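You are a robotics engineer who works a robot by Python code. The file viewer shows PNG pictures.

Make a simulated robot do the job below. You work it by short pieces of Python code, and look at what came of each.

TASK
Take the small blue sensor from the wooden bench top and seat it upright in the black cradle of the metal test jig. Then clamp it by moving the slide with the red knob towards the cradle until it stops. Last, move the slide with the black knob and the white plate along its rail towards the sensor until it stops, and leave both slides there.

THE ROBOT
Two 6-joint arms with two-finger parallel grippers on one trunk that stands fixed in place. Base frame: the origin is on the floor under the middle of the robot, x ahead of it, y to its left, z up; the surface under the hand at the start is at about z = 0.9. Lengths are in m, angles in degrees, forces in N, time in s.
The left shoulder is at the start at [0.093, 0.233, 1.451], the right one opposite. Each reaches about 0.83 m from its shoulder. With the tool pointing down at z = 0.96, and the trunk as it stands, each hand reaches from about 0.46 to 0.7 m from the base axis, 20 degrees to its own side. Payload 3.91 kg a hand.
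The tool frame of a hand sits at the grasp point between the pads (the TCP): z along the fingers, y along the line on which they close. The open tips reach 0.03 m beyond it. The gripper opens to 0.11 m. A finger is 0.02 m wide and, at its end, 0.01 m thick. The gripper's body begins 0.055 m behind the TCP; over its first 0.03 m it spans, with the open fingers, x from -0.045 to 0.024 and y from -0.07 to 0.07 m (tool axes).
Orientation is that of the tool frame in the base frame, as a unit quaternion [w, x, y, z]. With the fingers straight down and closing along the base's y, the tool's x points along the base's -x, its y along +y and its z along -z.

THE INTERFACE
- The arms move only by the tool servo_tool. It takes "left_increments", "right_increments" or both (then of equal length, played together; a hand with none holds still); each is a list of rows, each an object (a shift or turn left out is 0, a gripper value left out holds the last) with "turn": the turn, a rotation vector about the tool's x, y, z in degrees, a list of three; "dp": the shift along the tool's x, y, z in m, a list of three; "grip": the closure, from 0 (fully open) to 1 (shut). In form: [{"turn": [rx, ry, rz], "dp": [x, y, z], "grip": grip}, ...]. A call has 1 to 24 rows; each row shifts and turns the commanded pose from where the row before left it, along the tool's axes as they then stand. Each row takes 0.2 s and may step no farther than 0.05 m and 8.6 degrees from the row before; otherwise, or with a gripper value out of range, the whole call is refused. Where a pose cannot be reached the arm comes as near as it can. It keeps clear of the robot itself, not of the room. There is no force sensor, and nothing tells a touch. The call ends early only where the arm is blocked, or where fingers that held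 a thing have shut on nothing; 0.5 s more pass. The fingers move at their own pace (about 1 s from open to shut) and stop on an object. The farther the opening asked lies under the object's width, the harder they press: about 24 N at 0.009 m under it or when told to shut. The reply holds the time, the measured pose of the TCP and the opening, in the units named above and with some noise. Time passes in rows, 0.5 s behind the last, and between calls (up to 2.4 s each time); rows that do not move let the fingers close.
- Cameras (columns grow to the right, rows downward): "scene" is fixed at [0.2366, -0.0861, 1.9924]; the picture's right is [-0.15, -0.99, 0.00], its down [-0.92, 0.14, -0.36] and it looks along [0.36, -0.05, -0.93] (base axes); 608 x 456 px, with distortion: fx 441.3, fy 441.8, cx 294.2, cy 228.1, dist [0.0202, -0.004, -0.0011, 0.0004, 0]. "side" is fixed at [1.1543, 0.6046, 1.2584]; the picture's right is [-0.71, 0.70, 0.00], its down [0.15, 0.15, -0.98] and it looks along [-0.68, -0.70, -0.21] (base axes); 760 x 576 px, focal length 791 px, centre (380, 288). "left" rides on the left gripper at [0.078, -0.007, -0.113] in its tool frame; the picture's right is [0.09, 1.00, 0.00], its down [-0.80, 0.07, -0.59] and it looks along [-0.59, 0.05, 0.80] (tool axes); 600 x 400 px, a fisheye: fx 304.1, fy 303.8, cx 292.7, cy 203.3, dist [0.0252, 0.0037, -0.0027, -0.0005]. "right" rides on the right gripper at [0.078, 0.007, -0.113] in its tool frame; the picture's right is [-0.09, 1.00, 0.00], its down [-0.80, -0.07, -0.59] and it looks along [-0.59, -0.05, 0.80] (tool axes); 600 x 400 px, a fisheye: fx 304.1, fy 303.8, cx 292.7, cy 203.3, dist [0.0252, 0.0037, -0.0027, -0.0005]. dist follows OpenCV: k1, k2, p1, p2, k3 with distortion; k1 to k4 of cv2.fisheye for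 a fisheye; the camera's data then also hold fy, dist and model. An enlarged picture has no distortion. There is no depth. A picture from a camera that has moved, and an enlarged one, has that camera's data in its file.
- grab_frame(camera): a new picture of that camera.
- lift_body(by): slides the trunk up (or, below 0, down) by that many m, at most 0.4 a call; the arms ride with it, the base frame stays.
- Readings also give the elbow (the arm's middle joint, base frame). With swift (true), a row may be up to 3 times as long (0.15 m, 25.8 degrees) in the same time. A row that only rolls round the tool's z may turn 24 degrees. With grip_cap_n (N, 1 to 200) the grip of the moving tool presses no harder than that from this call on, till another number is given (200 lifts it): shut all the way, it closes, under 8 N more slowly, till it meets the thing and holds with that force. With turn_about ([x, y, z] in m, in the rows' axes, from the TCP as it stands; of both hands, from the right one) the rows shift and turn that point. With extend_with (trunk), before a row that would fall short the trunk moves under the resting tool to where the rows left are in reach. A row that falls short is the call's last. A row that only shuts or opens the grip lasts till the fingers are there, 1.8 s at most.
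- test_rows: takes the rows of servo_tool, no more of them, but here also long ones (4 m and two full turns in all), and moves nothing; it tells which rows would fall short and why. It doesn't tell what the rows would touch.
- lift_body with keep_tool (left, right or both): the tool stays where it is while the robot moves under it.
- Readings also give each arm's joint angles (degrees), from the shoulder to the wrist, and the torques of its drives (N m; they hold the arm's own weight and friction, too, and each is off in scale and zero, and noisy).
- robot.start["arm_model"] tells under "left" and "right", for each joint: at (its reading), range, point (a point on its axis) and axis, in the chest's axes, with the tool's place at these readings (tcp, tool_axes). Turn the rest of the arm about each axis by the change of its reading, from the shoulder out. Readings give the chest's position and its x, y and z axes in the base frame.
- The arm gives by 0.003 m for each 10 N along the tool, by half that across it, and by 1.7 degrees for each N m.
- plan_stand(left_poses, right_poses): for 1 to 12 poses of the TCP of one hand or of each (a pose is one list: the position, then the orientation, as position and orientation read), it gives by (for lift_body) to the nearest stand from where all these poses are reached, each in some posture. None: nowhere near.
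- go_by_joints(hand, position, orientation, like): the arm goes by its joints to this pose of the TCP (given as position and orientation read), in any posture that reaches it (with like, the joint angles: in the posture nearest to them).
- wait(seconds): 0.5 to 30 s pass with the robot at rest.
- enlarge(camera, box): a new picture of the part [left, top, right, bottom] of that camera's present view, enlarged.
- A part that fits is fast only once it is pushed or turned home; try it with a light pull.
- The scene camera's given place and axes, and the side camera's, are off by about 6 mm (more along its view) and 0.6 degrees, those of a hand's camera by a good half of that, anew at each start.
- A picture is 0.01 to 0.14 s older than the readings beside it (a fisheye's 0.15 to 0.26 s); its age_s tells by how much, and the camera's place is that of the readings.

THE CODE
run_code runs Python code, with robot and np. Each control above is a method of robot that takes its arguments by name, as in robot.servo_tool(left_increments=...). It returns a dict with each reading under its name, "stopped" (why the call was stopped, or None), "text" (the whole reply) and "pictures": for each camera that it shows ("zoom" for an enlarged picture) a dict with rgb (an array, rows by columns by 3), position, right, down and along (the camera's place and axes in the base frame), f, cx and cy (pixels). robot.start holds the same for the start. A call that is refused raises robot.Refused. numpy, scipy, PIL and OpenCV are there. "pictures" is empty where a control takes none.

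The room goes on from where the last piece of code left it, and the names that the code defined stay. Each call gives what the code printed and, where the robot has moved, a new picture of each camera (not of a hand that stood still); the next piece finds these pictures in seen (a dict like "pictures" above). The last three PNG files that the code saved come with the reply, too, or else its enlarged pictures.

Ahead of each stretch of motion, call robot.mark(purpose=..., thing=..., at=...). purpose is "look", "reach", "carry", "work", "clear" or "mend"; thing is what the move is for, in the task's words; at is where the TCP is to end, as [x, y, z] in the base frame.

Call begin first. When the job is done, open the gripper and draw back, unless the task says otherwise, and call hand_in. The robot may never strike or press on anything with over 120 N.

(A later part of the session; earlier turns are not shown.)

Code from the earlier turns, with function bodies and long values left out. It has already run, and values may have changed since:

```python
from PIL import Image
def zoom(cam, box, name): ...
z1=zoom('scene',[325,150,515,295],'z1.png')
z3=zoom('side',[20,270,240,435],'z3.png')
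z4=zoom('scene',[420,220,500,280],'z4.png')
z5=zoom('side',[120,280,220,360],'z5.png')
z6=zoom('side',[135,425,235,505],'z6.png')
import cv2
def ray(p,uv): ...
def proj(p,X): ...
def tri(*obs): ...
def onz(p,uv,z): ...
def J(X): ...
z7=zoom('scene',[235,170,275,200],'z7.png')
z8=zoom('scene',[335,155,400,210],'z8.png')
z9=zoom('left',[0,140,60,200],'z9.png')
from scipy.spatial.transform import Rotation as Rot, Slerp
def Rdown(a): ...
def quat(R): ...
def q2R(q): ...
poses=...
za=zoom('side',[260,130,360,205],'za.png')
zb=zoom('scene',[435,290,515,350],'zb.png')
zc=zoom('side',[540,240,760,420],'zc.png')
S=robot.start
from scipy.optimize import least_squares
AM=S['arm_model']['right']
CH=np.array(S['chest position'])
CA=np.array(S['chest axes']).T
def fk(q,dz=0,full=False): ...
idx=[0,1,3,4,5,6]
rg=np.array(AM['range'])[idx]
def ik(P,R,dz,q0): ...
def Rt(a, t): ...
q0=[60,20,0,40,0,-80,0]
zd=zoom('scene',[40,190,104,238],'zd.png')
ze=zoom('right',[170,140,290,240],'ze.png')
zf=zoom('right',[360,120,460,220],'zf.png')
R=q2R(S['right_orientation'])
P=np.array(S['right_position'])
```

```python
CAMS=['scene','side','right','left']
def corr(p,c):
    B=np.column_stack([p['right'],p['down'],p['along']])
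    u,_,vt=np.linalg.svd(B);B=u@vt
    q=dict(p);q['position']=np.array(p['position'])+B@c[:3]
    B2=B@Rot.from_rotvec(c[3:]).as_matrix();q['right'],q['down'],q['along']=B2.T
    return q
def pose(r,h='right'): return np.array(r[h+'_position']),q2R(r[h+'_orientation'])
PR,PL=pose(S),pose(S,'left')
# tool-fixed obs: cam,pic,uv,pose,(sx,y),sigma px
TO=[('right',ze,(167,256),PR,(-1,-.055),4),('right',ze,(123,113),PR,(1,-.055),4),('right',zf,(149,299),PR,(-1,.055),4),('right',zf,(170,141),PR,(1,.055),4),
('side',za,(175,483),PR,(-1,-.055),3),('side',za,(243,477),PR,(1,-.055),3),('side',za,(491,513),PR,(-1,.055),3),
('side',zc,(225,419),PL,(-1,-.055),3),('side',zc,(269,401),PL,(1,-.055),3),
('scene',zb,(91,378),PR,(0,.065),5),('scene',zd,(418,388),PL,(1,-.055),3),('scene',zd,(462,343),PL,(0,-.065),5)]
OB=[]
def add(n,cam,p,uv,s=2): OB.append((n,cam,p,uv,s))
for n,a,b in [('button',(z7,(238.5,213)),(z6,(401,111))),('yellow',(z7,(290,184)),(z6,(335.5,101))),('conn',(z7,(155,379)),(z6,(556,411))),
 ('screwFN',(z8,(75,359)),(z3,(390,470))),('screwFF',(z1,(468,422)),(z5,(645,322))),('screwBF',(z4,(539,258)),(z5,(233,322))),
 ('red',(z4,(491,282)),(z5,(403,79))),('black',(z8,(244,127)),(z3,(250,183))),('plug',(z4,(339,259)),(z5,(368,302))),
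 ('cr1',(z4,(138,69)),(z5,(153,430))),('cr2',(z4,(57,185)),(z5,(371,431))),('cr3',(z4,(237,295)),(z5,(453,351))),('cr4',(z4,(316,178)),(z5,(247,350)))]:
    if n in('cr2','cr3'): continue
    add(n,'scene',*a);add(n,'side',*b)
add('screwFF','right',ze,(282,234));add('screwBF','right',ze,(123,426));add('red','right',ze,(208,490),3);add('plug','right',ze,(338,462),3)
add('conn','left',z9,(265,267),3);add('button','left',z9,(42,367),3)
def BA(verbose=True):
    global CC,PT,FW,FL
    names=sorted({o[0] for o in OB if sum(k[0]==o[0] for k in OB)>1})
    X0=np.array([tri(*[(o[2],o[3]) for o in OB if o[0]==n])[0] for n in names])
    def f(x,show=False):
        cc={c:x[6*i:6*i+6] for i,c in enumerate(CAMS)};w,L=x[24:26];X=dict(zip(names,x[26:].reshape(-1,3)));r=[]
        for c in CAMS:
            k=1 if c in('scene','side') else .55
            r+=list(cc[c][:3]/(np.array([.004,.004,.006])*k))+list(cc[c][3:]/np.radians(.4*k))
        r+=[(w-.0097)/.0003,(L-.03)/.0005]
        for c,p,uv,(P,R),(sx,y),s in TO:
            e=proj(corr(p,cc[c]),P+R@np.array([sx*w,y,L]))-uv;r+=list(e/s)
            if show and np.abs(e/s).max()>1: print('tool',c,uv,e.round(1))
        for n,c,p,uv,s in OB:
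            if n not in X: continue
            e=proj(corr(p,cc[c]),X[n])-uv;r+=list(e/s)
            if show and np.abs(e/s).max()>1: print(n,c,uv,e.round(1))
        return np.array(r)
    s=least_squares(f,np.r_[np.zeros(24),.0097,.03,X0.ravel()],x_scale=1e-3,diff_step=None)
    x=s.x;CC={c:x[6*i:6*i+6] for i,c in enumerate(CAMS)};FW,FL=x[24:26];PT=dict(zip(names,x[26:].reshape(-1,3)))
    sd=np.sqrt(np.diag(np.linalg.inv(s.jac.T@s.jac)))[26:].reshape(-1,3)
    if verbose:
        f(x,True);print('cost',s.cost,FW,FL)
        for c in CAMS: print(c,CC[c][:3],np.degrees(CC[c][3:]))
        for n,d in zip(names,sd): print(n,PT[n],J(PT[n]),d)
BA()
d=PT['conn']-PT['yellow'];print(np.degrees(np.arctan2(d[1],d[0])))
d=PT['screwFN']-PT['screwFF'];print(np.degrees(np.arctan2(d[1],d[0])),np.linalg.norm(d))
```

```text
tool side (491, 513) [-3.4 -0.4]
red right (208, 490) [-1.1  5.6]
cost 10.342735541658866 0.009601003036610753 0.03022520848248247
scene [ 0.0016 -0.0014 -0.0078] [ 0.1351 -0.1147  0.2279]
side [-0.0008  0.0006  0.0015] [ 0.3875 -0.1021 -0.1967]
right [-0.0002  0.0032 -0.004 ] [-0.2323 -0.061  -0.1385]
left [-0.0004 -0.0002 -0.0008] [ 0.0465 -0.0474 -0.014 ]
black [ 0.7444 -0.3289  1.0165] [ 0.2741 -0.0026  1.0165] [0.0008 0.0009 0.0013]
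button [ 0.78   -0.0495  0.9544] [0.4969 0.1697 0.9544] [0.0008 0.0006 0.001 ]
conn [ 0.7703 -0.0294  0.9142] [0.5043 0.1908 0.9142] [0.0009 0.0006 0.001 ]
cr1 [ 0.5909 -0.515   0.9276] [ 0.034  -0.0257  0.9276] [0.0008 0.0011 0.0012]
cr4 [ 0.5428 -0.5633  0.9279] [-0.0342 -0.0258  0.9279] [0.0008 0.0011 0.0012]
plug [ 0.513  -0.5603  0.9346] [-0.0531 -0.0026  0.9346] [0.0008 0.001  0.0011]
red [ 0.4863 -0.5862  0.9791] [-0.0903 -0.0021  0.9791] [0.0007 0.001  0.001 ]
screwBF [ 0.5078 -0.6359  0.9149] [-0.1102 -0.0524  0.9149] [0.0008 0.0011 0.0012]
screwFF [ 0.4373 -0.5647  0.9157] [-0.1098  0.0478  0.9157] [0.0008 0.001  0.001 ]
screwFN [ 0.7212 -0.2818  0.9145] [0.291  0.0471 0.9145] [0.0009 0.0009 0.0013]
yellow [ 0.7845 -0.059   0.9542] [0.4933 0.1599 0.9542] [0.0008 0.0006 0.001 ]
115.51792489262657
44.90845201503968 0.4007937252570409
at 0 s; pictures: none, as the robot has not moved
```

```python
def sensor_pts(L,W,H,r1=.007,r2=.002,b=.0012):
    pts=[]
    for ph in np.radians([0,30,60,90]):
        ins=b*(1-np.cos(ph));y=W/2-b+b*np.sin(ph)
        for (sx,sz,r) in((1,1,r1),(-1,1,r1),(1,-1,r2),(-1,-1,r2)):
            for a in np.linspace(0,np.pi/2,7):
                x=sx*(L/2-r+(r-ins)*np.cos(a));z=H/2+sz*(H/2-r+(r-ins)*np.sin(a))
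                pts+=[(x,y,z),(x,-y,z)]
    return np.array(pts)
def projn(p,X):
    X=np.array(X)-p['position'];z=X@p['along'];return np.c_[p['f']*(X@p['right'])/z+p['cx'],p['f']*(X@p['down'])/z+p['cy']]
def sdist(poly,pts):
    from scipy.spatial import ConvexHull
    h=ConvexHull(poly);return (np.array(pts)@h.equations[:,:2].T+h.equations[:,2]).max(1)
def bluecont(p,excl=()):
    im=cv2.GaussianBlur(p['rgb'].astype(np.float32),(0,0),1);m=((im[...,2]-im[...,0])>8).astype(np.uint8)
    c=max(cv2.findContours(m,cv2.RETR_EXTERNAL,cv2.CHAIN_APPROX_NONE)[0],key=cv2.contourArea)[::6,0].astype(float)
    for (l,t,r,b) in excl: c=c[~((c[:,0]>l)&(c[:,0]<r)&(c[:,1]>t)&(c[:,1]<b))]
    return c
z9m=dict(z9);z9m['rgb']=z9['rgb'].copy();z9m['rgb'][:215]=0
views=[(corr(z6,CC['side']),bluecont(z6,[(470,350,600,460),(170,50,320,150)])),(corr(z7,CC['scene']),bluecont(z7,[(130,320,225,400),(310,100,440,320)])),(corr(z9,CC['left']),bluecont(z9m,[(-5,300,30,440)]))]
def f(x):
    X=sensor_pts(*x[4:9])@Rot.from_euler('z',x[3]).as_matrix().T+x[:3]
    return np.concatenate([sdist(projn(p,X),c)*w for (p,c),w in zip(views,(1,1,.5))])
s=least_squares(f,[.783,-.056,.9,np.radians(115.5),.042,.02,.054,.007,.002],loss='soft_l1',x_scale=1e-3)
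print(s.x,np.degrees(s.x[3]),np.abs(s.fun).mean());SEN=s.x.copy()
X=sensor_pts(*SEN[4:9])@Rot.from_euler('z',SEN[3]).as_matrix().T+SEN[:3]
for i,(p,c) in enumerate(views):
    im=p['rgb'].copy();cv2.polylines(im,[cv2.convexHull(projn(p,X).round().astype(np.int32))],True,(255,0,0),1);Image.fromarray(im).save(f'o{i}.png')
```

```text
[ 0.7834 -0.0567  0.8987  2.0136  0.0405  0.0212  0.0547  0.0075  0.001 ] 115.37166853957068 0.7118667109871967
at 0 s; pictures: o0.png, o1.png, o2.png
```

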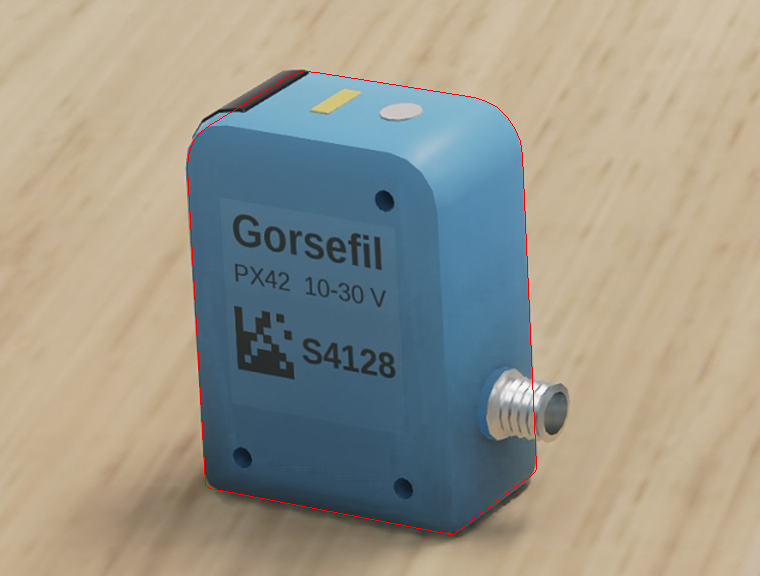

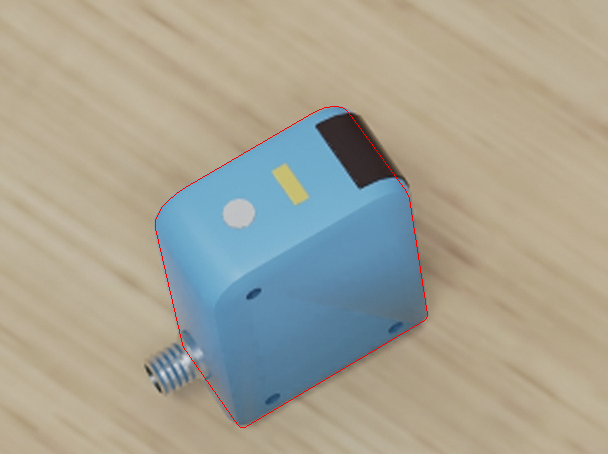

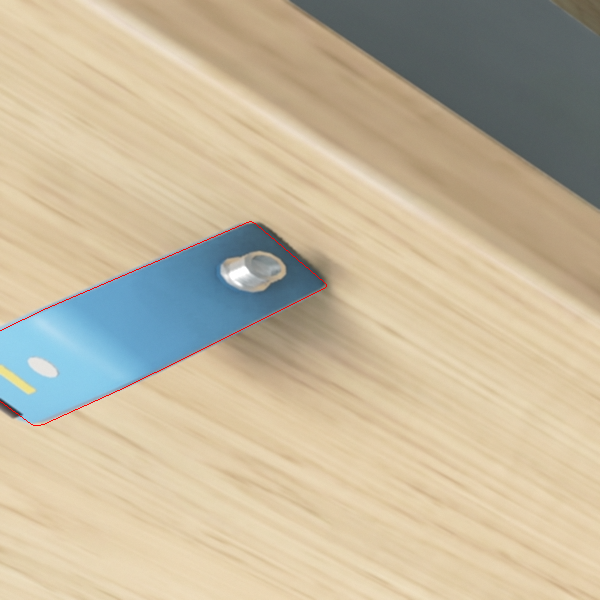

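```python
LAST=S
def ease(n,a=.3):
    t=(np.arange(n)+.5)/n;v=np.minimum(1,np.minimum(t,1-t)/a+.1);s=np.cumsum(v);return s/s[-1]
def mkrows(P0,R0,path,grips=None):
    rows=[];P,R=P0,R0
    for i,(p,r) in enumerate(path):
        row={'dp':[float(v) for v in R.T@(p-P)],'turn':[float(v) for v in np.degrees(Rot.from_matrix(R.T@r).as_rotvec())]}
        if grips is not None and grips[i] is not None: row['grip']=float(grips[i])
        rows.append(row);P,R=p,r
    return rows
def bez(ps,s):
    ps=[np.array(p,float) for p in ps]
    while len(ps)>1: ps=[a+(b-a)*s for a,b in zip(ps,ps[1:])]
    return ps[0]
def line(P0,R0,P1,R1,n,via=()):
    sl=Slerp([0,1],Rot.from_matrix([R0,R1]));return [(bez([P0,*via,P1],s),sl(min(s,1)).as_matrix()) for s in ease(n)]
def rep(r,tgt=None):
    global LAST;LAST=r
    print('stopped',r['stopped'],'t',r['time_s'],'P',r['right_position'],'gap',r['right_finger_gap'],'q',r['right_joint angles'],'tau',r['right_joint torques'],'chest',r['chest position'])
    if tgt is not None:
        P,R=pose(r);print(' err mm',((P-tgt[0])*1000).round(1),'deg',np.degrees(Rot.from_matrix(R@tgt[1].T).as_rotvec()).round(2))
def mx(rows): return max(np.linalg.norm(r['dp']) for r in rows),max(np.linalg.norm(r['turn']) for r in rows)
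T=21.5
RG=Rt(205.4,T);PG=np.array([0.7835,-0.0569,0.9365])-0.0205*RG[:,2]
PP=PG-0.05*RG[:,2]
print(PG,PG+.03*RG[:,2],ik(PG,RG,-0.23,q0),ik(PP,RG,-0.23,q0))
path=line(*pose(S),PP+[0,0,0.23],RG,17)
rows=mkrows(*pose(S),path,[None]*8+[0.36]*9);print(mx(rows))
print(robot.test_rows(right_increments=rows)['text'])
```

```text
[ 0.7767 -0.0601  0.9556] [ 0.7866 -0.0554  0.9277] (array([ 76.9922,  -0.3317,   0.    ,  16.3516,  14.8483, -69.0922,
       -11.6286]), np.float64(7.086173345115897e-13)) (array([ 70.5474,   0.4066,   0.    ,  39.22  ,  13.1713, -85.5602,
        -8.9037]), np.float64(7.517369190813396e-13))
(np.float64(0.0467318989678857), np.float64(2.5748120466893876))
right hand would fall short: row 5, 6, 7, 8, 9, 10, 11, 12, 13, 14, 15 (row 5: joint 5 at its end (1 is at the shoulder); short by 0.011 m and 0.0 degrees; another posture of the arm reaches the last pose; with extend_with the robot looks for a place from which the rows are in reach)
at 0 s; pictures: scene, side
```

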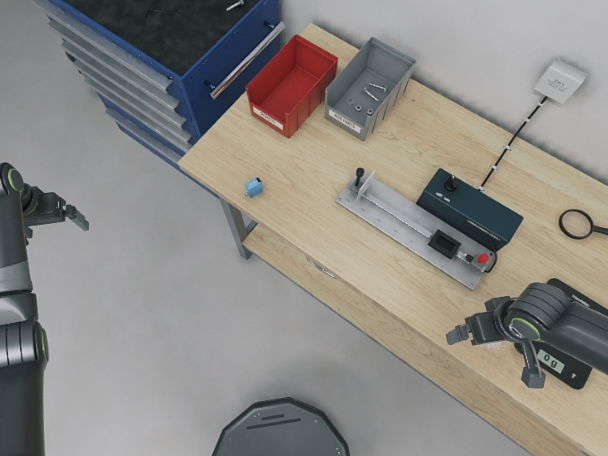

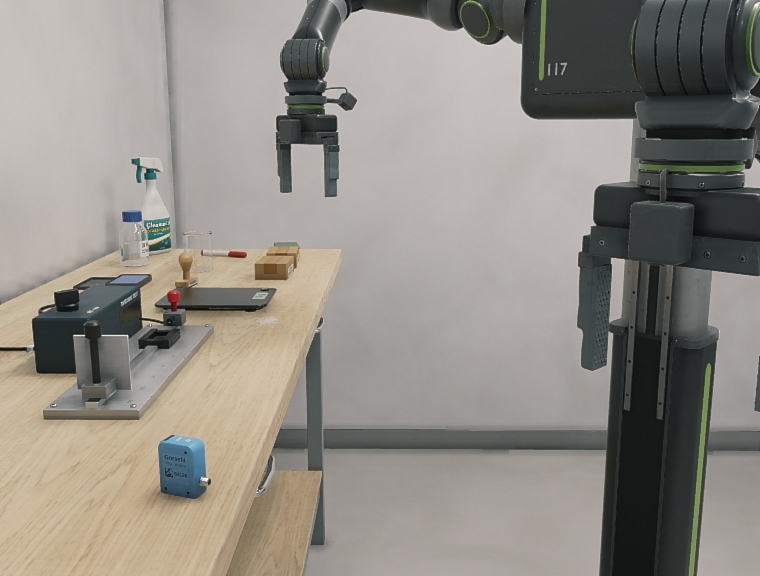

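```python
T=21
RG=Rt(205.4,T);PG=np.array([0.7835,-0.0569,0.9365])-0.0205*RG[:,2]
PP=PG-0.05*RG[:,2]
RC=Rt(314.9,T);PC=np.array([0.5503,-0.5225,0.9565])-0.0205*RC[:,2]
np.set_printoptions(precision=1)
for dz in(-.24,-.26,-.28): print(dz,*ik(PG,RG,dz,q0),*ik(PP,RG,dz,q0))
for dz in(-.12,-.13,-.14,-.15): print(dz,*ik(PC,RC,dz,[60,40,0,40,0,-80,-100]),*ik(PC+[0,0,.025],RC,dz,[60,40,0,40,0,-80,-100]))
np.set_printoptions(precision=4)
def jline(P0,R0,qa,P1,R1,dz,n,qg=None):
    qa,_=ik(P0,R0,dz,qa);qb,e=ik(P1,R1,dz,qa if qg is None else qg);assert e<.1,e
    out=[]
    for s in ease(n):
        p,r=fk(qa+(qb-qa)*s,dz);out.append((p,Rot.from_matrix(r).as_matrix()))
    out[-1]=(P1,R1);return out
path=jline(*pose(S),S['right_joint angles'],PP+[0,0,0.26],RG,0,22,q0)
print(np.array([p for p,r in path]))
rows=mkrows(*pose(S),path,[None]*10+[0.36]*12);print(mx(rows))
if mx(rows)[0]<.05: print(robot.test_rows(right_increments=rows)['text'])
```

```text
-0.24 [ 78.1  -0.1   0.   16.1  15.  -70.4 -11.5] 2.883618580405698e-13 [ 71.9   0.6   0.   38.4  13.5 -86.6  -8.8] 6.719723443966123e-13
-0.26 [ 77.8   0.2   0.   20.5  14.8 -74.5 -10.7] 6.780159142924001e-13 [ 73.4   1.1   0.   39.1  14.  -88.7  -8.4] 6.816994328860715e-13
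-0.28 [ 78.5   0.6   0.   23.   15.  -77.6 -10.2] 4.0650935040169e-13 [ 75.1   1.6   0.   39.4  14.6 -90.6  -8. ] 3.6046661456572237e-13
-0.12 [  54.9   41.4    0.    16.1   34.2 -101.7 -164.4] 2.9810277831284347e-12 [  52.2   42.7    0.    25.8   36.8 -108.  -160.7] 2.582588434694552e-13
-0.13 [  53.3   41.9    0.    21.    35.5 -104.7 -162.6] 1.0041575484516098e-11 [  51.8   43.2    0.    28.2   37.6 -109.9 -159.7] 5.043043958003431e-13
-0.14 [  52.4   42.4    0.    24.4   36.4 -107.  -161.3] 4.045540320344066e-13 [  51.6   43.7    0.    30.3   38.2 -111.7 -158.8] 1.1923894364440595e-12
-0.15 [  51.9   43.     0.    27.    37.2 -109.  -160.2] 1.9048369800735915e-12 [  51.5   44.2    0.    32.    38.8 -113.3 -157.9] 8.937115645859507e-13
[[ 0.3072 -0.456   1.1713]
 [ 0.3216 -0.4635  1.1721]
 [ 0.3419 -0.4742  1.1736]
 [ 0.3674 -0.4878  1.1758]
 [ 0.3971 -0.5031  1.1784]
 [ 0.4304 -0.5186  1.1803]
 [ 0.4645 -0.5305  1.1804]
 [ 0.4978 -0.5363  1.1784]
 [ 0.5312 -0.5349  1.1745]
 [ 0.5653 -0.5251  1.1699]
 [ 0.6    -0.5064  1.1657]
 [ 0.6348 -0.4784  1.1632]
 [ 0.6685 -0.4412  1.1639]
 [ 0.6998 -0.3955  1.1685]
 [ 0.727  -0.3423  1.1778]
 [ 0.7483 -0.2832  1.1917]
 [ 0.7615 -0.2241  1.2085]
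 [ 0.767  -0.1731  1.2249]
 [ 0.7674 -0.1316  1.2391]
 [ 0.7652 -0.1002  1.2503]
 [ 0.7625 -0.079   1.2581]
 [ 0.7607 -0.0677  1.2623]]
(np.float64(0.06440390494029687), np.float64(5.654628311193802))
at 0 s; pictures: none, as the robot has not moved
```

```python
P0,R0=pose(S);sl=Slerp([0,1],Rot.from_matrix([R0,RG]))
path=[(bez([P0,[0.63,-0.33,1.14],PP+[0,0,0.26]],s),sl(min(1,1-(1-min(s,1))**2)).as_matrix()) for s in ease(18)]
q=np.array(S['right_joint angles'])
for p,r in path:
    q,e=ik(p,r,0,q);print(q.round(0),round(e,1))
rows=mkrows(P0,R0,path,[None]*9+[0.36]*9);print(mx(rows))
print(robot.test_rows(right_increments=rows))
```

```text
[-20.  90.   0. 127.  79. -74.  32.] 0.0
[-12.  80.   0. 125.  75. -84.  30.] 0.0
[ -4.  71.   0. 124.  71. -94.  27.] 0.0
[   3.   61.    0.  121.   65. -102.   22.] 0.0
[  11.   51.    0.  117.   58. -109.   16.] 0.0
[  18.   42.    0.  112.   50. -112.   10.] 0.0
[  23.   35.    0.  107.   43. -114.    4.] 0.0
[  29.   29.    0.  102.   37. -114.   -0.] 0.0
[  34.   24.    0.   97.   32. -113.   -4.] 0.0
[  38.   19.    0.   91.   27. -111.   -7.] 0.0
[  43.   15.    0.   85.   23. -109.   -9.] 0.0
[  48.   12.    0.   78.   20. -106.  -11.] 0.0
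[  54.    8.    0.   70.   17. -102.  -11.] 0.0
[ 59.   6.   0.  62.  16. -99. -10.] 0.0
[ 64.   4.   0.  54.  15. -96. -10.] 0.0
[ 68.   2.   0.  48.  14. -93.  -9.] 0.0
[ 72.   2.   0.  42.  14. -90.  -9.] 0.0
[ 73.   1.   0.  39.  14. -89.  -8.] 0.0
(np.float64(0.04730877094811551), np.float64(3.729896891860785))
{'stopped': None, 'text': 'every row is in reach', 'every row is in reach': '', 'pictures': {}}
at 0 s; pictures: scene, side
```

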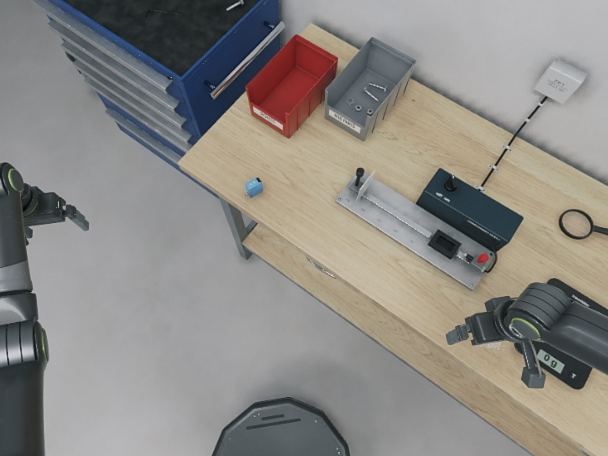

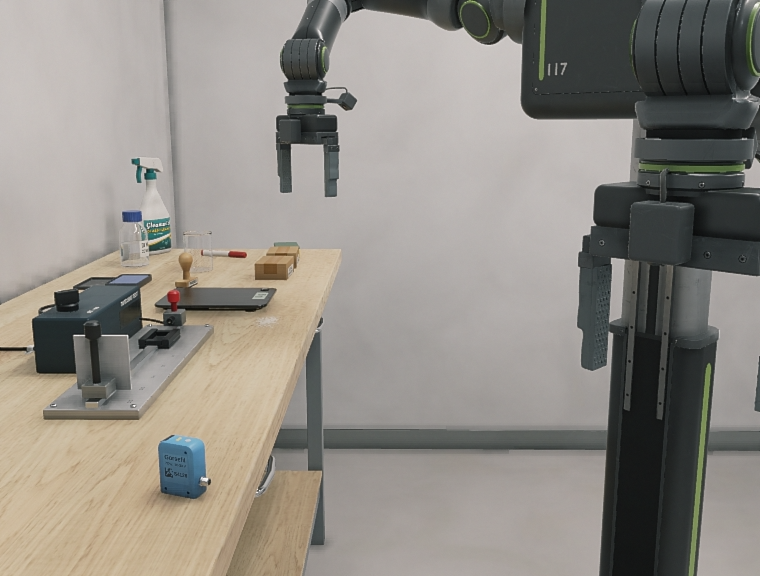

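```python
robot.mark(purpose='reach',thing='small blue sensor',at=[float(v) for v in PG])
r=robot.servo_tool(right_increments=rows);rep(r,path[-1]);rA=r
P,R=pose(r)
if r['stopped'] is None and np.linalg.norm(P-path[-1][0])<.008:
    r=robot.lift_body(by=-0.26);rep(r,(PP,RG));print(r['text'])
```

```text
stopped None t 4.7 P [0.7575, -0.0683, 1.2655] gap 0.07 q [71.3, 0.9, 0.0, 45.4, 13.1, -92.6, -7.5] tau [20.23, 2.91, 1.53, 5.82, 0.25, 0.13, -0.27] chest [0.0085, 0.0023, 1.4451]
 err mm [-3.2 -0.6  3.2] deg [-0.42 -0.1  -0.23]
stopped None t 8.4 P [0.7584, -0.0685, 1.0067] gap 0.07 q [71.7, 0.9, 0.0, 44.9, 13.2, -92.4, -7.6] tau [20.01, 2.94, 1.59, 6.19, 0.04, 0.19, -0.22] chest [0.0069, 0.0015, 1.1847]
 err mm [-2.3 -0.8  4.4] deg [-0.42 -0.1  -0.23]
time_s: 8.4
left_position: [0.6578, 0.3786, 0.8568]
left_orientation: [-0.001, 0.0, 1.0, 0.001]
left_finger_gap: 0.1098
left_joint angles: [49.4, 25.4, 0.0, 51.4, 21.7, -102.4, -4.0]
left_joint torques: [20.66, 7.01, 0.24, 4.67, -0.16, 0.07, 0.09]
left_elbow: [0.3676, 0.3495, 1.004]
right_position: [0.7584, -0.0685, 1.0067]
right_orientation: [0.178, -0.215, 0.96, 0.036]
right_finger_gap: 0.07
right_joint angles: [71.7, 0.9, 0.0, 44.9, 13.2, -92.4, -7.6]
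right_joint torques: [20.01, 2.94, 1.59, 6.19, 0.04, 0.19, -0.22]
right_elbow: [0.4242, -0.1769, 1.0908]
trunk travel left (down, up): [-0.68, 0.26]
chest position: [0.0069, 0.0015, 1.1847]
chest axes: [[1.0, 0.0, -0.0055], [0.0, 1.0, -0.0011], [0.0055, 0.0011, 1.0]]
at 8 s; pictures: scene, right, left, side
```

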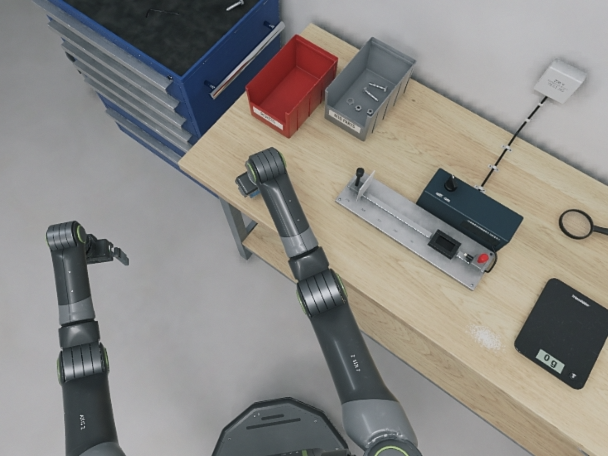

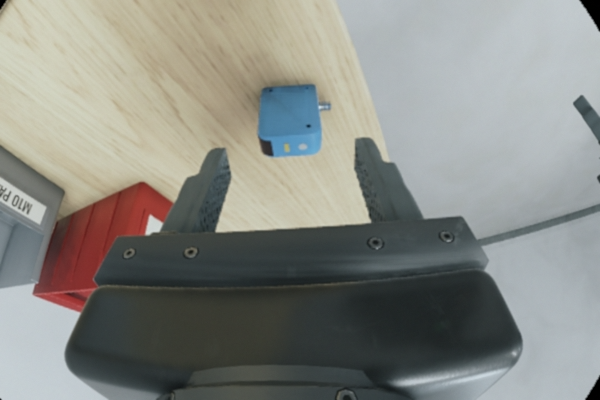

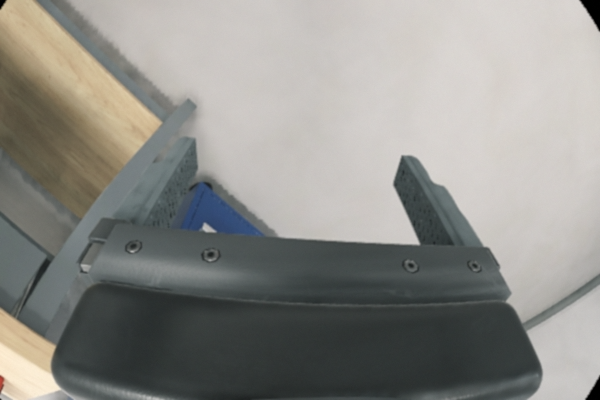

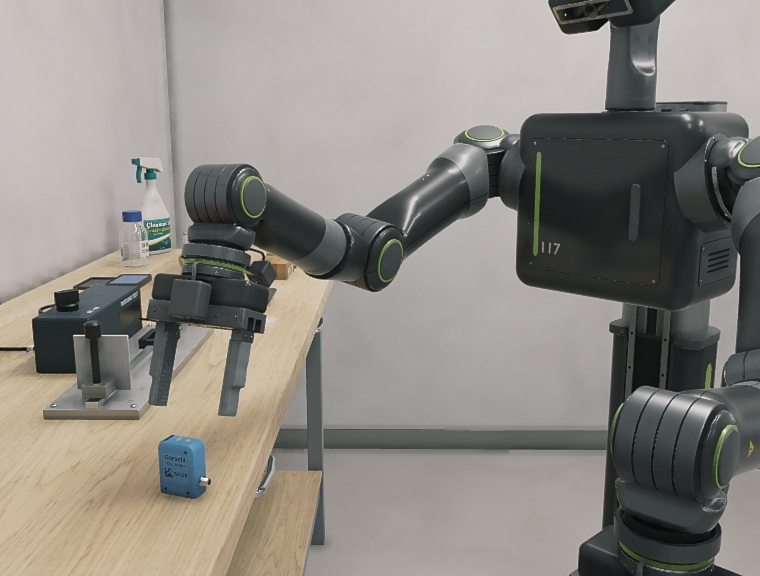

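```python
PB=pose(LAST)
y1=zoom('right',[240,70,345,175],'y1.png')
y2=zoom('side',[130,370,270,510],'y2.png')
y3=zoom('right',[195,70,395,270],'y3.png')
for n in('button','yellow','conn'): print(n,proj(corr(y1,CC['right']),PT[n]))
P,R=PB
for zz,c in((y2,'side'),(y3,'right')): print([(sx,y,proj(corr(zz,CC[c]),P+R@np.array([sx*FW,y,FL])).round(0)) for sx in(-1,1) for y in(-.035,.035)])
print(rA['pictures'].keys())
```

```text
{'position': array([ 0.6518, -0.1106,  1.0845]), 'right': array([-0.3507,  0.9363,  0.0241]), 'down': array([0.5132, 0.1705, 0.8411]), 'along': array([ 0.7833,  0.3073, -0.5403]), 'f': 1587.4, 'cx': 301.2, 'cy': 748.1, 'age_s': 0.19, 'rgb': (600, 600, 3)}
{'position': array([1.1543, 0.6046, 1.2584]), 'right': array([-0.715 ,  0.6991,  0.    ]), 'down': array([ 0.1458,  0.1491, -0.978 ]), 'along': array([-0.6837, -0.6993, -0.2086]), 'f': 3255.5, 'cx': 1120.6, 'cy': -337.4, 'age_s': 0.043, 'rgb': (576, 760, 3)}
{'position': array([ 0.6518, -0.1106,  1.0845]), 'right': array([-0.3507,  0.9363,  0.0241]), 'down': array([0.5132, 0.1705, 0.8411]), 'along': array([ 0.7833,  0.3073, -0.5403]), 'f': 826.9, 'cx': 292.4, 'cy': 404.8, 'age_s': 0.19, 'rgb': (600, 600, 3)}
button [379.588  443.2451]
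yellow [293.7451 448.5134]
conn [531.499  208.8482]
[(-1, -0.035, array([192., 145.])), (-1, 0.035, array([441., 185.])), (1, -0.035, array([238., 148.])), (1, 0.035, array([483., 187.]))]
[(-1, -0.035, array([133., 332.])), (-1, 0.035, array([468., 308.])), (1, -0.035, array([114., 249.])), (1, 0.035, array([472., 221.]))]
dict_keys([])
at 8 s; pictures: y1.png, y2.png, y3.png
```

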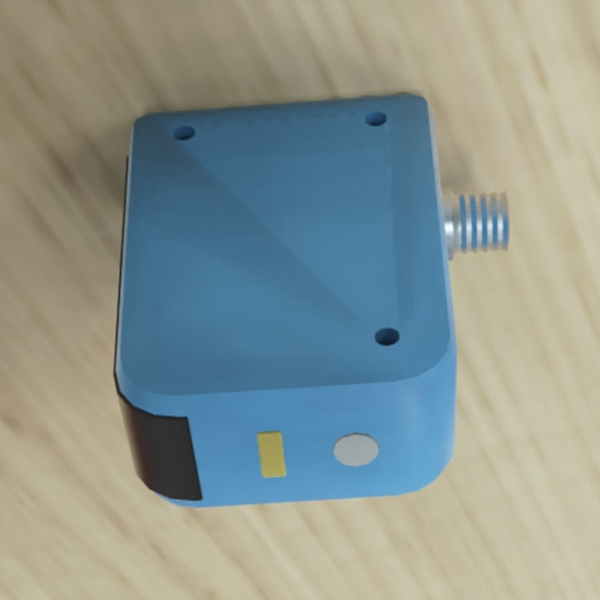

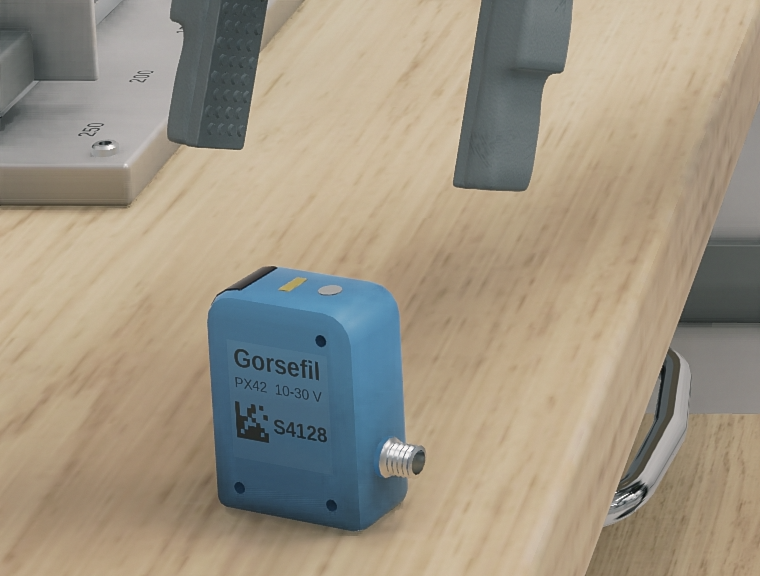

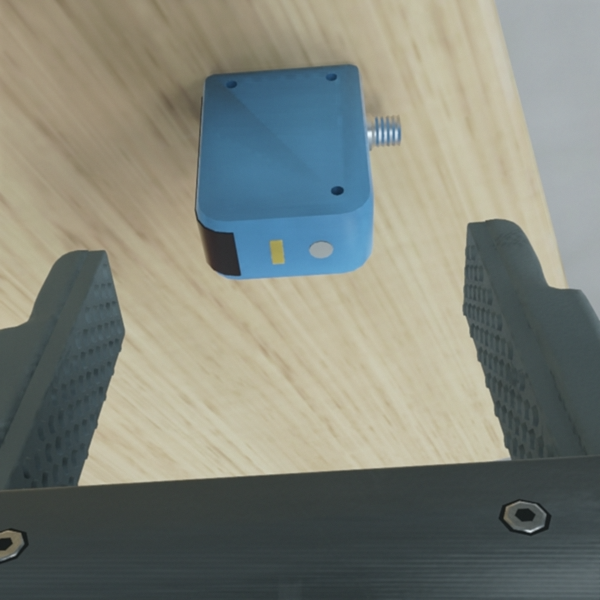

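```python
def camB(p): return np.column_stack([p['right'],p['down'],p['along']])
for p,(P,R) in((S['pictures']['right'],PR),(seen['right'],PB),(y1,PB)):
    print(R.T@(p['position']-P),(R.T@camB(p)).T.ravel())
for i in range(4):
    g=robot.grab_frame(camera='right');p=g['pictures']['right'];print(p['position'],p['right'],p['along'],g['text'][:200])
```

```text
[ 0.079   0.0083 -0.113 ] [-0.0882  0.9961  0.0007 -0.801  -0.0704 -0.5945 -0.5922 -0.0531  0.804 ]
[ 0.0791  0.0067 -0.1136] [-0.0867  0.9963 -0.0006 -0.8017 -0.0702 -0.5935 -0.5913 -0.051   0.8048]
[ 0.0791  0.0067 -0.1136] [-0.0867  0.9963 -0.0006 -0.8017 -0.0702 -0.5935 -0.5913 -0.051   0.8048]
[ 0.6518 -0.1106  1.0845] [-0.3507  0.9363  0.0241] [ 0.7833  0.3073 -0.5403] taken
[ 0.6518 -0.1106  1.0845] [-0.3507  0.9363  0.0241] [ 0.7833  0.3073 -0.5403] taken
[ 0.6518 -0.1106  1.0845] [-0.3507  0.9363  0.0241] [ 0.7833  0.3073 -0.5403] taken
[ 0.6518 -0.1106  1.0845] [-0.3507  0.9363  0.0241] [ 0.7833  0.3073 -0.5403] taken
at 8 s; pictures: none, as the robot has not moved
```

```python
def mount(h):
    a=np.radians(5 if h=='right' else -5);sn=.594;cs=np.sqrt(1-sn*sn);e=np.array([np.cos(a),np.sin(a),0]);z=np.array([0,0,1.])
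    return 0.0786*e-0.1132*z,np.column_stack([np.cross(z,e),-cs*e-sn*z,-sn*e+cs*z])
def cpose(p,h='right'):
    m,B=mount(h);R=Rot.from_matrix(camB(p)@B.T).as_matrix();return p['position']-R@m,R
PR2,PL2,PB2=cpose(ze),cpose(z9,'left'),cpose(y1)
print(PR2[0]-PR[0],PL2[0]-PL[0],PB2[0]-PB[0])
TO=[(c,p,uv,PR2 if ps is PR else PL2 if ps is PL else ps,k,s) for c,p,uv,ps,k,s in TO]
TO+=[('right',y3,(125,333),PB2,(-1,-.035),2.5),('right',y3,(106,250),PB2,(1,-.035),2.5),('right',y3,(462,309),PB2,(-1,.035),2.5),('right',y3,(467,222),PB2,(1,.035),2.5),
('side',y2,(197,148),PB2,(-1,-.035),2.5),('side',y2,(243,150),PB2,(1,-.035),2.5),('side',y2,(453,186),PB2,(-1,.035),2.5)]
add('button','right',y1,(355.5,450));add('yellow','right',y1,(272,454.5));add('conn','right',y1,(508,221),3)
for n,a,b in(('hT',(253.5,293.5),(387,336.5)),('hC',(272.5,399.5),(376,119)),('hW',(395.5,328),(184,133))): add(n,'scene',z7,a);add(n,'right',y1,b)
BA()
```

```text
[-0.0007  0.0013 -0.0001] [-0.0005 -0.0007 -0.0004] [-0.0007 -0.0004 -0.    ]
tool scene (418, 388) [-3.2  3.3]
tool side (453, 186) [-4.5 -0.7]
red right (208, 490) [-2.2  5.7]
cost 20.002218210360702 0.009555292663054759 0.030184447032552384
scene [ 0.0022  0.0045 -0.0066] [ 0.4627 -0.0991  0.3304]
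side [-0.0033 -0.0009 -0.0002] [ 0.294   0.0418 -0.0298]
right [ 0.0015  0.0024 -0.0046] [-0.294  -0.1991 -0.1134]
left [-0.0006  0.0002 -0.0012] [ 0.0102 -0.0772 -0.0357]
black [ 0.7441 -0.3299  1.0172] [ 0.2732 -0.0031  1.0172] [0.0006 0.0007 0.0009]
button [ 0.7806 -0.051   0.9546] [0.4963 0.1683 0.9546] [0.0003 0.0003 0.0005]
conn [ 0.7713 -0.0307  0.9145] [0.504  0.1893 0.9145] [0.0004 0.0004 0.0006]
cr1 [ 0.5906 -0.5153  0.9281] [ 0.0335 -0.0257  0.9281] [0.0006 0.0009 0.0008]
cr4 [ 0.5423 -0.5634  0.9284] [-0.0345 -0.0256  0.9284] [0.0007 0.001  0.0008]
hC [ 0.7683 -0.051   0.9063] [0.4876 0.177  0.9063] [0.0011 0.0005 0.0017]
hT [ 0.7691 -0.0513  0.9466] [0.4878 0.1762 0.9466] [0.0009 0.0004 0.0012]
hW [ 0.7784 -0.0745  0.9072] [0.478  0.1532 0.9072] [0.0014 0.0004 0.0021]
plug [ 0.5126 -0.5601  0.9349] [-0.0533 -0.0022  0.9349] [0.0006 0.0009 0.0008]
red [ 0.4856 -0.5859  0.9794] [-0.0905 -0.0014  0.9794] [0.0006 0.0009 0.0008]
screwBF [ 0.5073 -0.6356  0.9153] [-0.1103 -0.0518  0.9153] [0.0007 0.001  0.0009]
screwFF [ 0.4369 -0.5642  0.9159] [-0.1097  0.0484  0.9159] [0.0007 0.0009 0.0008]
screwFN [ 0.7215 -0.2828  0.915 ] [0.2905 0.0462 0.915 ] [0.0006 0.0007 0.0009]
yellow [ 0.785  -0.0604  0.9545] [0.4927 0.1585 0.9545] [0.0004 0.0003 0.0005]
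at 8 s; pictures: none, as the robot has not moved
```

```python
views=[(corr(z6,CC['side']),bluecont(z6,[(470,350,600,460),(170,50,320,150)])),(corr(z7,CC['scene']),bluecont(z7,[(130,320,225,400),(310,100,440,320)])),(corr(z9,CC['left']),bluecont(z9m,[(-5,300,30,440)])),(corr(y1,CC['right']),bluecont(y1,[(435,180,520,270),(100,150,210,498)]))]
def f(x):
    X=sensor_pts(*x[4:9])@Rot.from_euler('z',x[3]).as_matrix().T+x[:3]
    return np.concatenate([sdist(projn(p,X),c)*w for (p,c),w in zip(views,(1,1,.5,1))])
s=least_squares(f,SEN,loss='soft_l1',x_scale=1e-3)
print(s.x,np.degrees(s.x[3]),np.abs(s.fun).mean());SEN=s.x.copy()
RG=Rt(np.degrees(SEN[3])+90,T);PG=np.array([SEN[0],SEN[1],0.937])-0.0205*RG[:,2]-0.0003*RG[:,1]
path=line(*PB2,PG,RG,6);rows=mkrows(*PB2,path);print(PG,mx(rows),robot.test_rows(right_increments=rows)['text'])
```

```text
[ 0.7842 -0.058   0.899   2.0075  0.041   0.0207  0.0547  0.0081  0.0013] 115.02209682530213 1.1872635408570464
[ 0.7776 -0.0613  0.9561] (np.float64(0.011876852722959217), np.float64(0.09822134011394387)) every row is in reach
at 8 s; pictures: scene, side
```

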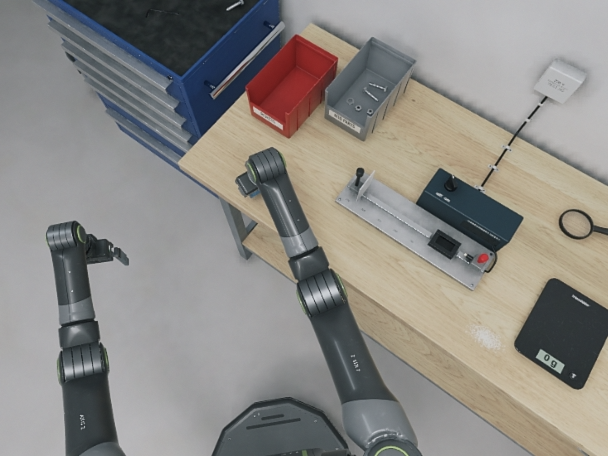

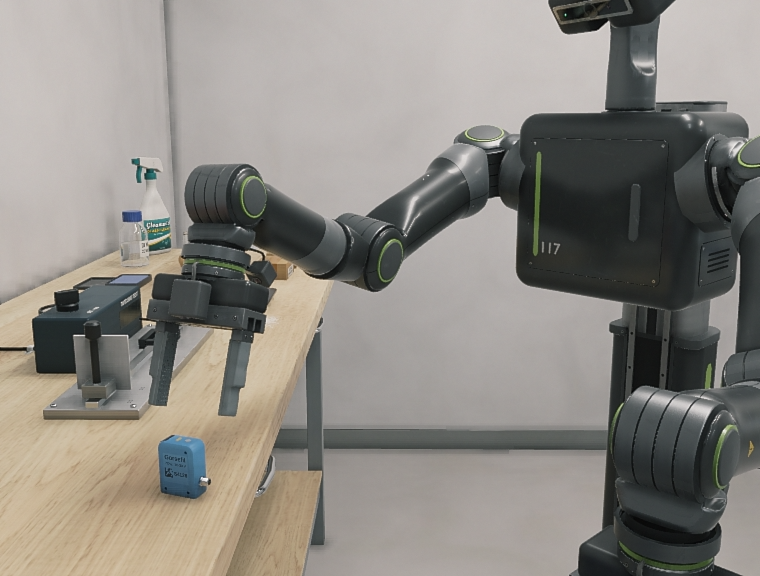

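```python
def now():
    return cpose(robot.grab_frame(camera='right')['pictures']['right'])
def err(tgt):
    P,R=now();print('cam pose',P,'J',J(P),'err mm',((P-tgt[0])*1000).round(1),'deg',np.degrees(Rot.from_matrix(R@tgt[1].T).as_rotvec()).round(2));return P,R
def zoom(cam, box, name):
    p = robot.enlarge(camera=cam, box=box)['pictures']['zoom'];Image.fromarray(p['rgb']).save(name);return p
robot.mark(purpose='reach',thing='small blue sensor',at=[float(v) for v in PG])
r=robot.servo_tool(right_increments=rows);rep(r,path[-1]);PD=err(path[-1])
x1=zoom('right',[195,70,395,270],'x1.png');x2=zoom('side',[120,385,260,515],'x2.png')
```

```text
stopped None t 10.7 P [0.7775, -0.0596, 0.9565] gap 0.07 q [75.4, 0.1, 0.0, 26.7, 14.0, -77.9, -9.7] tau [20.42, 2.74, 1.59, 6.29, 0.09, 0.12, -0.18] chest [0.0072, 0.0016, 1.1847]
 err mm [-0.1  1.7  0.4] deg [-0.05 -0.02 -0.01]
cam pose [ 0.7792 -0.0591  0.9567] J [0.4895 0.1635 0.9567] err mm [1.6 2.2 0.5] deg [ 0.16 -0.04  0.15]
at 11 s; pictures: scene, right, side, x1.png, x2.png
```

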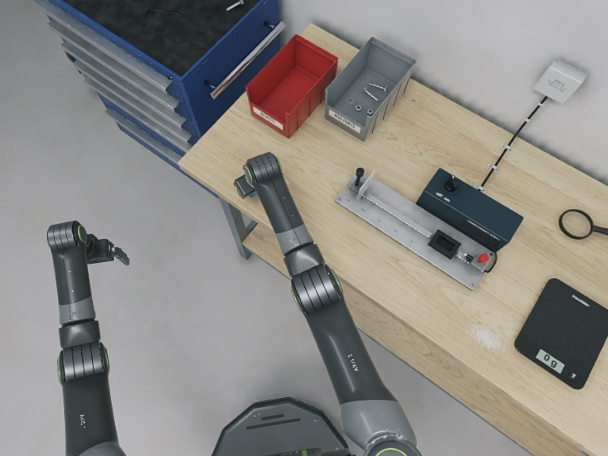

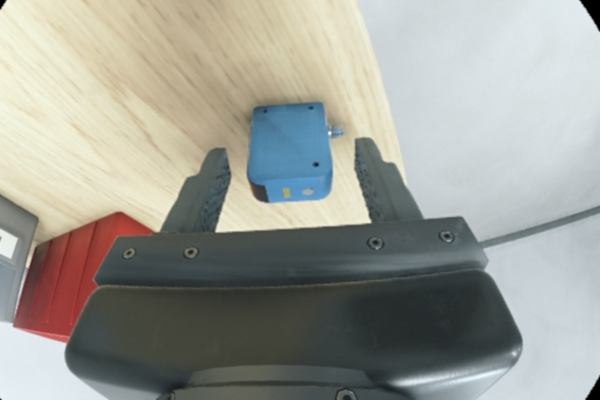

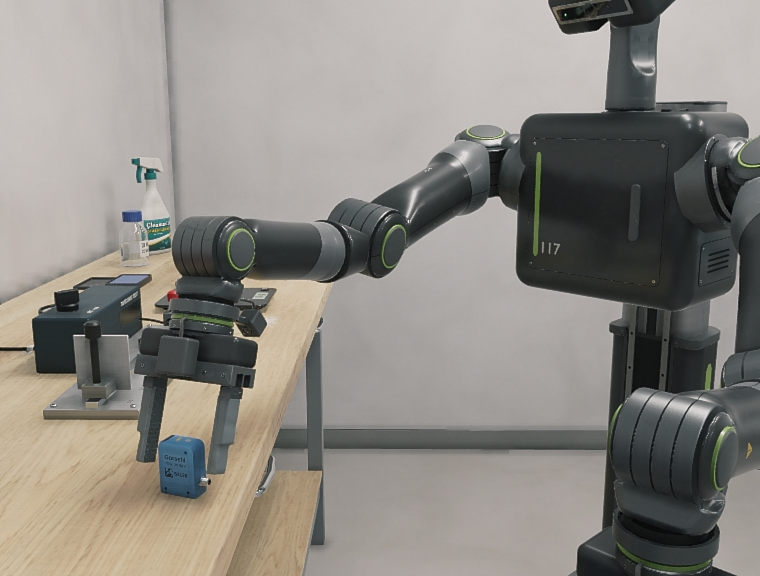

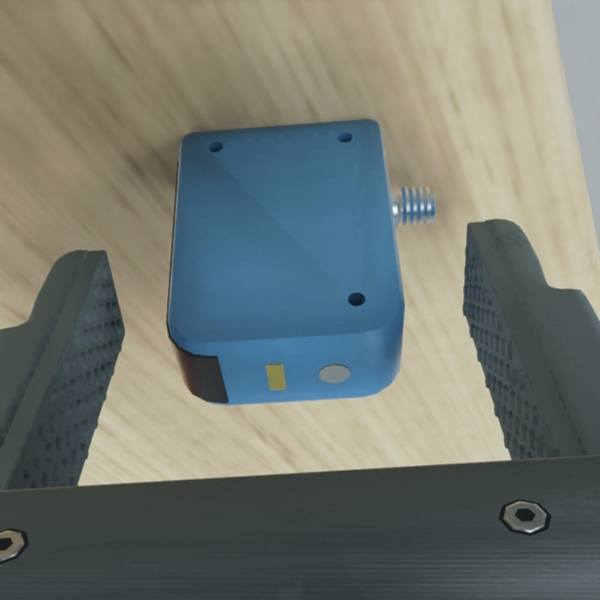

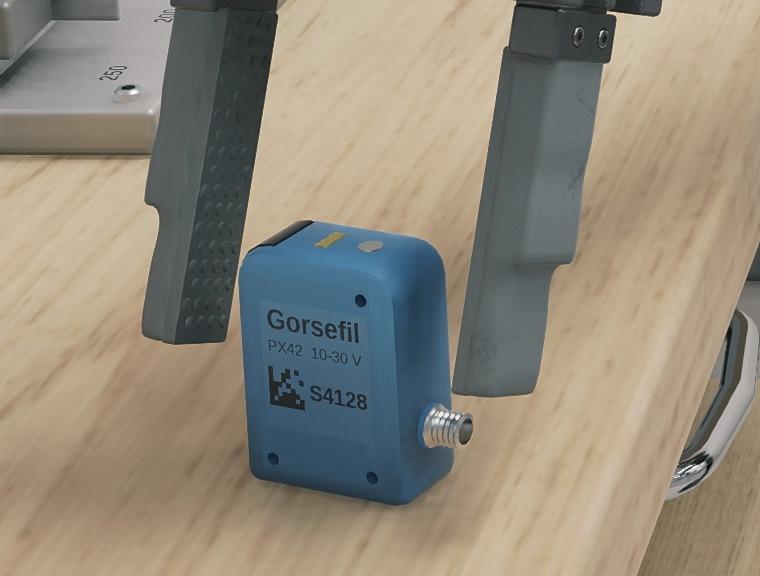

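```python
def avg(a,b): return (a[0]+b[0])/2,Rot.from_matrix([a[1],b[1]]).mean().as_matrix()
ST={'r0':avg(PR,PR2),'l0':avg(PL,PL2),'rB':avg(PB,PB2),'rD':avg(pose(LAST),PD)}
for p,k in((ze,'r0'),(zf,'r0'),(za,'r0'),(zb,'r0'),(z9,'l0'),(zc,'l0'),(zd,'l0'),(y1,'rB'),(y2,'rB'),(y3,'rB'),(x1,'rD'),(x2,'rD')): p['st']=k
TO+=[('side',x2,(176,344),None,(-1,-.035),2.5),('side',x2,(226,342),None,(1,-.035),2.5),('side',x2,(452,393),None,(-1,.035),2.5)]
for n,uv in(('button',(334.5,374.5)),('yellow',(276.5,377.5)),('conn',(436,205)),('hT',(356.5,299)),('hC',(346,137.5)),('hW',(215.5,147))): add(n,'right',x1,uv,1.5)
def spose(k,d): return ST[k][0]+d[:3],Rot.from_rotvec(d[3:]).as_matrix()@ST[k][1]
def cam(c,p,cc=None,sp=None):
    cc=CC if cc is None else cc;sp=SP if sp is None else sp
    if c in('right','left'):
        P,R=sp[p['st']] if p['st'] in sp else ST[p['st']];m,B=mount(c);p=dict(p);p['position']=P+R@m;p['right'],p['down'],p['along']=(R@B).T
    return corr(p,cc[c])
def BA(verbose=True):
    global CC,PT,FW,FL,SP,FG
    names=sorted({o[0] for o in OB if sum(k[0]==o[0] for k in OB)>1});sk=list(ST);n0=27+6*len(sk)
    X0=np.array([tri(*[(o[2],o[3]) for o in OB if o[0]==n])[0] for n in names])
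    def un(x): return {c:x[6*i:6*i+6] for i,c in enumerate(CAMS)},{k:spose(k,x[27+6*i:33+6*i]) for i,k in enumerate(sk)},dict(zip(names,x[n0:].reshape(-1,3)))
    def f(x,show=False):
        cc,sp,X=un(x);w,L,g=x[24:27];r=[];cache={}
        def cm(c,p):
            if id(p) not in cache: cache[id(p)]=cam(c,p,cc,sp)
            return cache[id(p)]
        for c in CAMS:
            k=1 if c in('scene','side') else .55
            r+=list(cc[c][:3]/(np.array([.004,.004,.006])*k))+list(cc[c][3:]/np.radians(.4*k))
        r+=[(w-.0097)/.0003,(L-.03)/.0005,g/.0003]+list((x[27:n0].reshape(-1,6)/np.r_[[.0005]*3,[np.radians(.1)]*3]).ravel())
        for c,p,uv,_,(sx,y),s in TO:
            P,R=sp[p['st']];e=proj(cm(c,p),P+R@np.array([sx*w,y+np.sign(y)*g,L]))-uv;r+=list(e/s)
            if show and np.abs(e/s).max()>1: print('tool',c,uv,e.round(1))
        for n,c,p,uv,s in OB:
            if n not in X: continue
            e=proj(cm(c,p),X[n])-uv;r+=list(e/s)
            if show and np.abs(e/s).max()>1: print(n,c,uv,e.round(1))
        return np.array(r)
    s=least_squares(f,np.r_[np.zeros(24),.0097,.03,0,np.zeros(6*len(sk)),X0.ravel()],x_scale=1e-3)
    x=s.x;CC,SP,PT=un(x);FW,FL,FG=x[24:27]
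    sd=np.sqrt(np.diag(np.linalg.inv(s.jac.T@s.jac)))[n0:].reshape(-1,3)
    if verbose:
        f(x,True);print('cost',s.cost,FW,FL,FG)
        for c in CAMS: print(c,CC[c][:3],np.degrees(CC[c][3:]))
        for i,k in enumerate(sk): print(k,SP[k][0],x[27+6*i:33+6*i])
        for n,d in zip(names,sd): print(n,PT[n],J(PT[n]),d)
BA()
views=[(cam('side',z6),views[0][1]),(cam('scene',z7),views[1][1]),(cam('left',z9),views[2][1]),(cam('right',y1),views[3][1]),(cam('right',x1),bluecont(x1,[(385,180,450,230),(150,160,235,400)]))]
def f(x):
    X=sensor_pts(*x[4:9])@Rot.from_euler('z',x[3]).as_matrix().T+x[:3]
    return np.concatenate([sdist(projn(p,X),c)*w for (p,c),w in zip(views,(1,1,.5,1,1))])
s=least_squares(f,SEN,loss='soft_l1',x_scale=1e-3)
print(s.x,np.degrees(s.x[3]),np.abs(s.fun).mean());SEN=s.x.copy()
P,R=SP['rD'];print('grasp centre in tool',R.T@(np.array([SEN[0],SEN[1],.937])-P),'axis',R.T@[np.cos(SEN[3]),np.sin(SEN[3]),0])
```

```text
tool side (452, 393) [-4.2 -1.2]
red right (208, 490) [-1.1  5.6]
conn right (436, 205) [-2.  -0.3]
cost 21.767292058756578 0.009576026926033232 0.030173469991406465 0.00038543029529911353
scene [ 0.0019  0.0018 -0.0065] [ 0.3358 -0.1142  0.2693]
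side [-0.0021 -0.0007  0.002 ] [ 0.3239 -0.0454 -0.0565]
right [ 0.0007  0.0027 -0.0054] [-0.2602  0.0161 -0.1459]
left [-0.0007  0.0001 -0.0015] [ 0.0182 -0.0914 -0.0303]
r0 [ 0.2991 -0.4513  1.1709] [ 0.0001 -0.      0.     -0.0007 -0.0011  0.0001]
l0 [0.6603 0.3772 1.1171] [ 0.0002 -0.0002  0.0001 -0.0004 -0.      0.0001]
rB [ 0.7575 -0.0681  1.0071] [-0.0005  0.0006  0.0004  0.0006  0.0009  0.0004]
rD [ 0.7786 -0.0598  0.956 ] [ 0.0002 -0.0004 -0.0006 -0.0003 -0.0003  0.0003]
black [ 0.7443 -0.329   1.0176] [ 0.274  -0.0026  1.0176] [0.0007 0.0008 0.001 ]
button [ 0.7804 -0.0503  0.9552] [0.4966 0.169  0.9552] [0.0004 0.0004 0.0006]
conn [ 0.7709 -0.0298  0.9153] [0.5044 0.1901 0.9153] [0.0005 0.0004 0.0006]
cr1 [ 0.5911 -0.5146  0.9287] [ 0.0345 -0.0255  0.9287] [0.0007 0.001  0.0009]
cr4 [ 0.543  -0.5627  0.9289] [-0.0336 -0.0255  0.9289] [0.0008 0.0011 0.001 ]
hC [ 0.768  -0.0501  0.9064] [0.488  0.1778 0.9064] [0.0009 0.0005 0.0014]
hT [ 0.7688 -0.0506  0.9471] [0.4882 0.1769 0.9471] [0.0008 0.0005 0.001 ]
hW [ 0.7788 -0.0737  0.9063] [0.4789 0.1535 0.9063] [0.0012 0.0005 0.0017]
plug [ 0.5133 -0.5596  0.9355] [-0.0524 -0.0023  0.9355] [0.0008 0.001  0.0009]
red [ 0.4864 -0.5855  0.9799] [-0.0897 -0.0016  0.9799] [0.0008 0.001  0.0009]
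screwBF [ 0.5081 -0.635   0.9159] [-0.1094 -0.052   0.9159] [0.0008 0.0011 0.001 ]
screwFF [ 0.4376 -0.5641  0.9164] [-0.1091  0.0481  0.9164] [0.0008 0.001  0.001 ]
screwFN [ 0.7215 -0.282   0.9156] [0.2911 0.0468 0.9156] [0.0007 0.0008 0.001 ]
yellow [ 0.7848 -0.0597  0.9551] [0.493  0.1592 0.9551] [0.0004 0.0004 0.0006]
[ 0.7838 -0.0573  0.8995  2.0009  0.0411  0.0206  0.0548  0.0079  0.0021] 114.64305077854523 1.0068707372406158
grasp centre in tool [ 0.0015 -0.      0.0198] axis [-0.0075  1.      0.0032]
at 11 s; pictures: none, as the robot has not moved
```

```python
robot.mark(purpose='reach',thing='small blue sensor',at=[float(v) for v in PG])
r=robot.servo_tool(right_increments=[{'grip':1.0}],grip_cap_n=20);rep(r);PE=err(SP['rD'])
w1=zoom('right',[195,70,395,270],'w1.png');w2=zoom('side',[120,385,260,515],'w2.png')
```

```text
stopped None t 12.2 P [0.7772, -0.0591, 0.9566] gap 0.0413 q [75.5, 0.2, 0.0, 26.5, 14.6, -77.9, -9.7] tau [20.4, 3.69, 1.42, 5.8, 0.1, 0.03, -0.22] chest [0.0071, 0.0016, 1.1847]
cam pose [ 0.7792 -0.0582  0.9564] J [0.4902 0.1642 0.9564] err mm [0.6 1.6 0.5] deg [0.55 0.25 0.1 ]
at 12 s; pictures: scene, right, side, w1.png, w2.png
```

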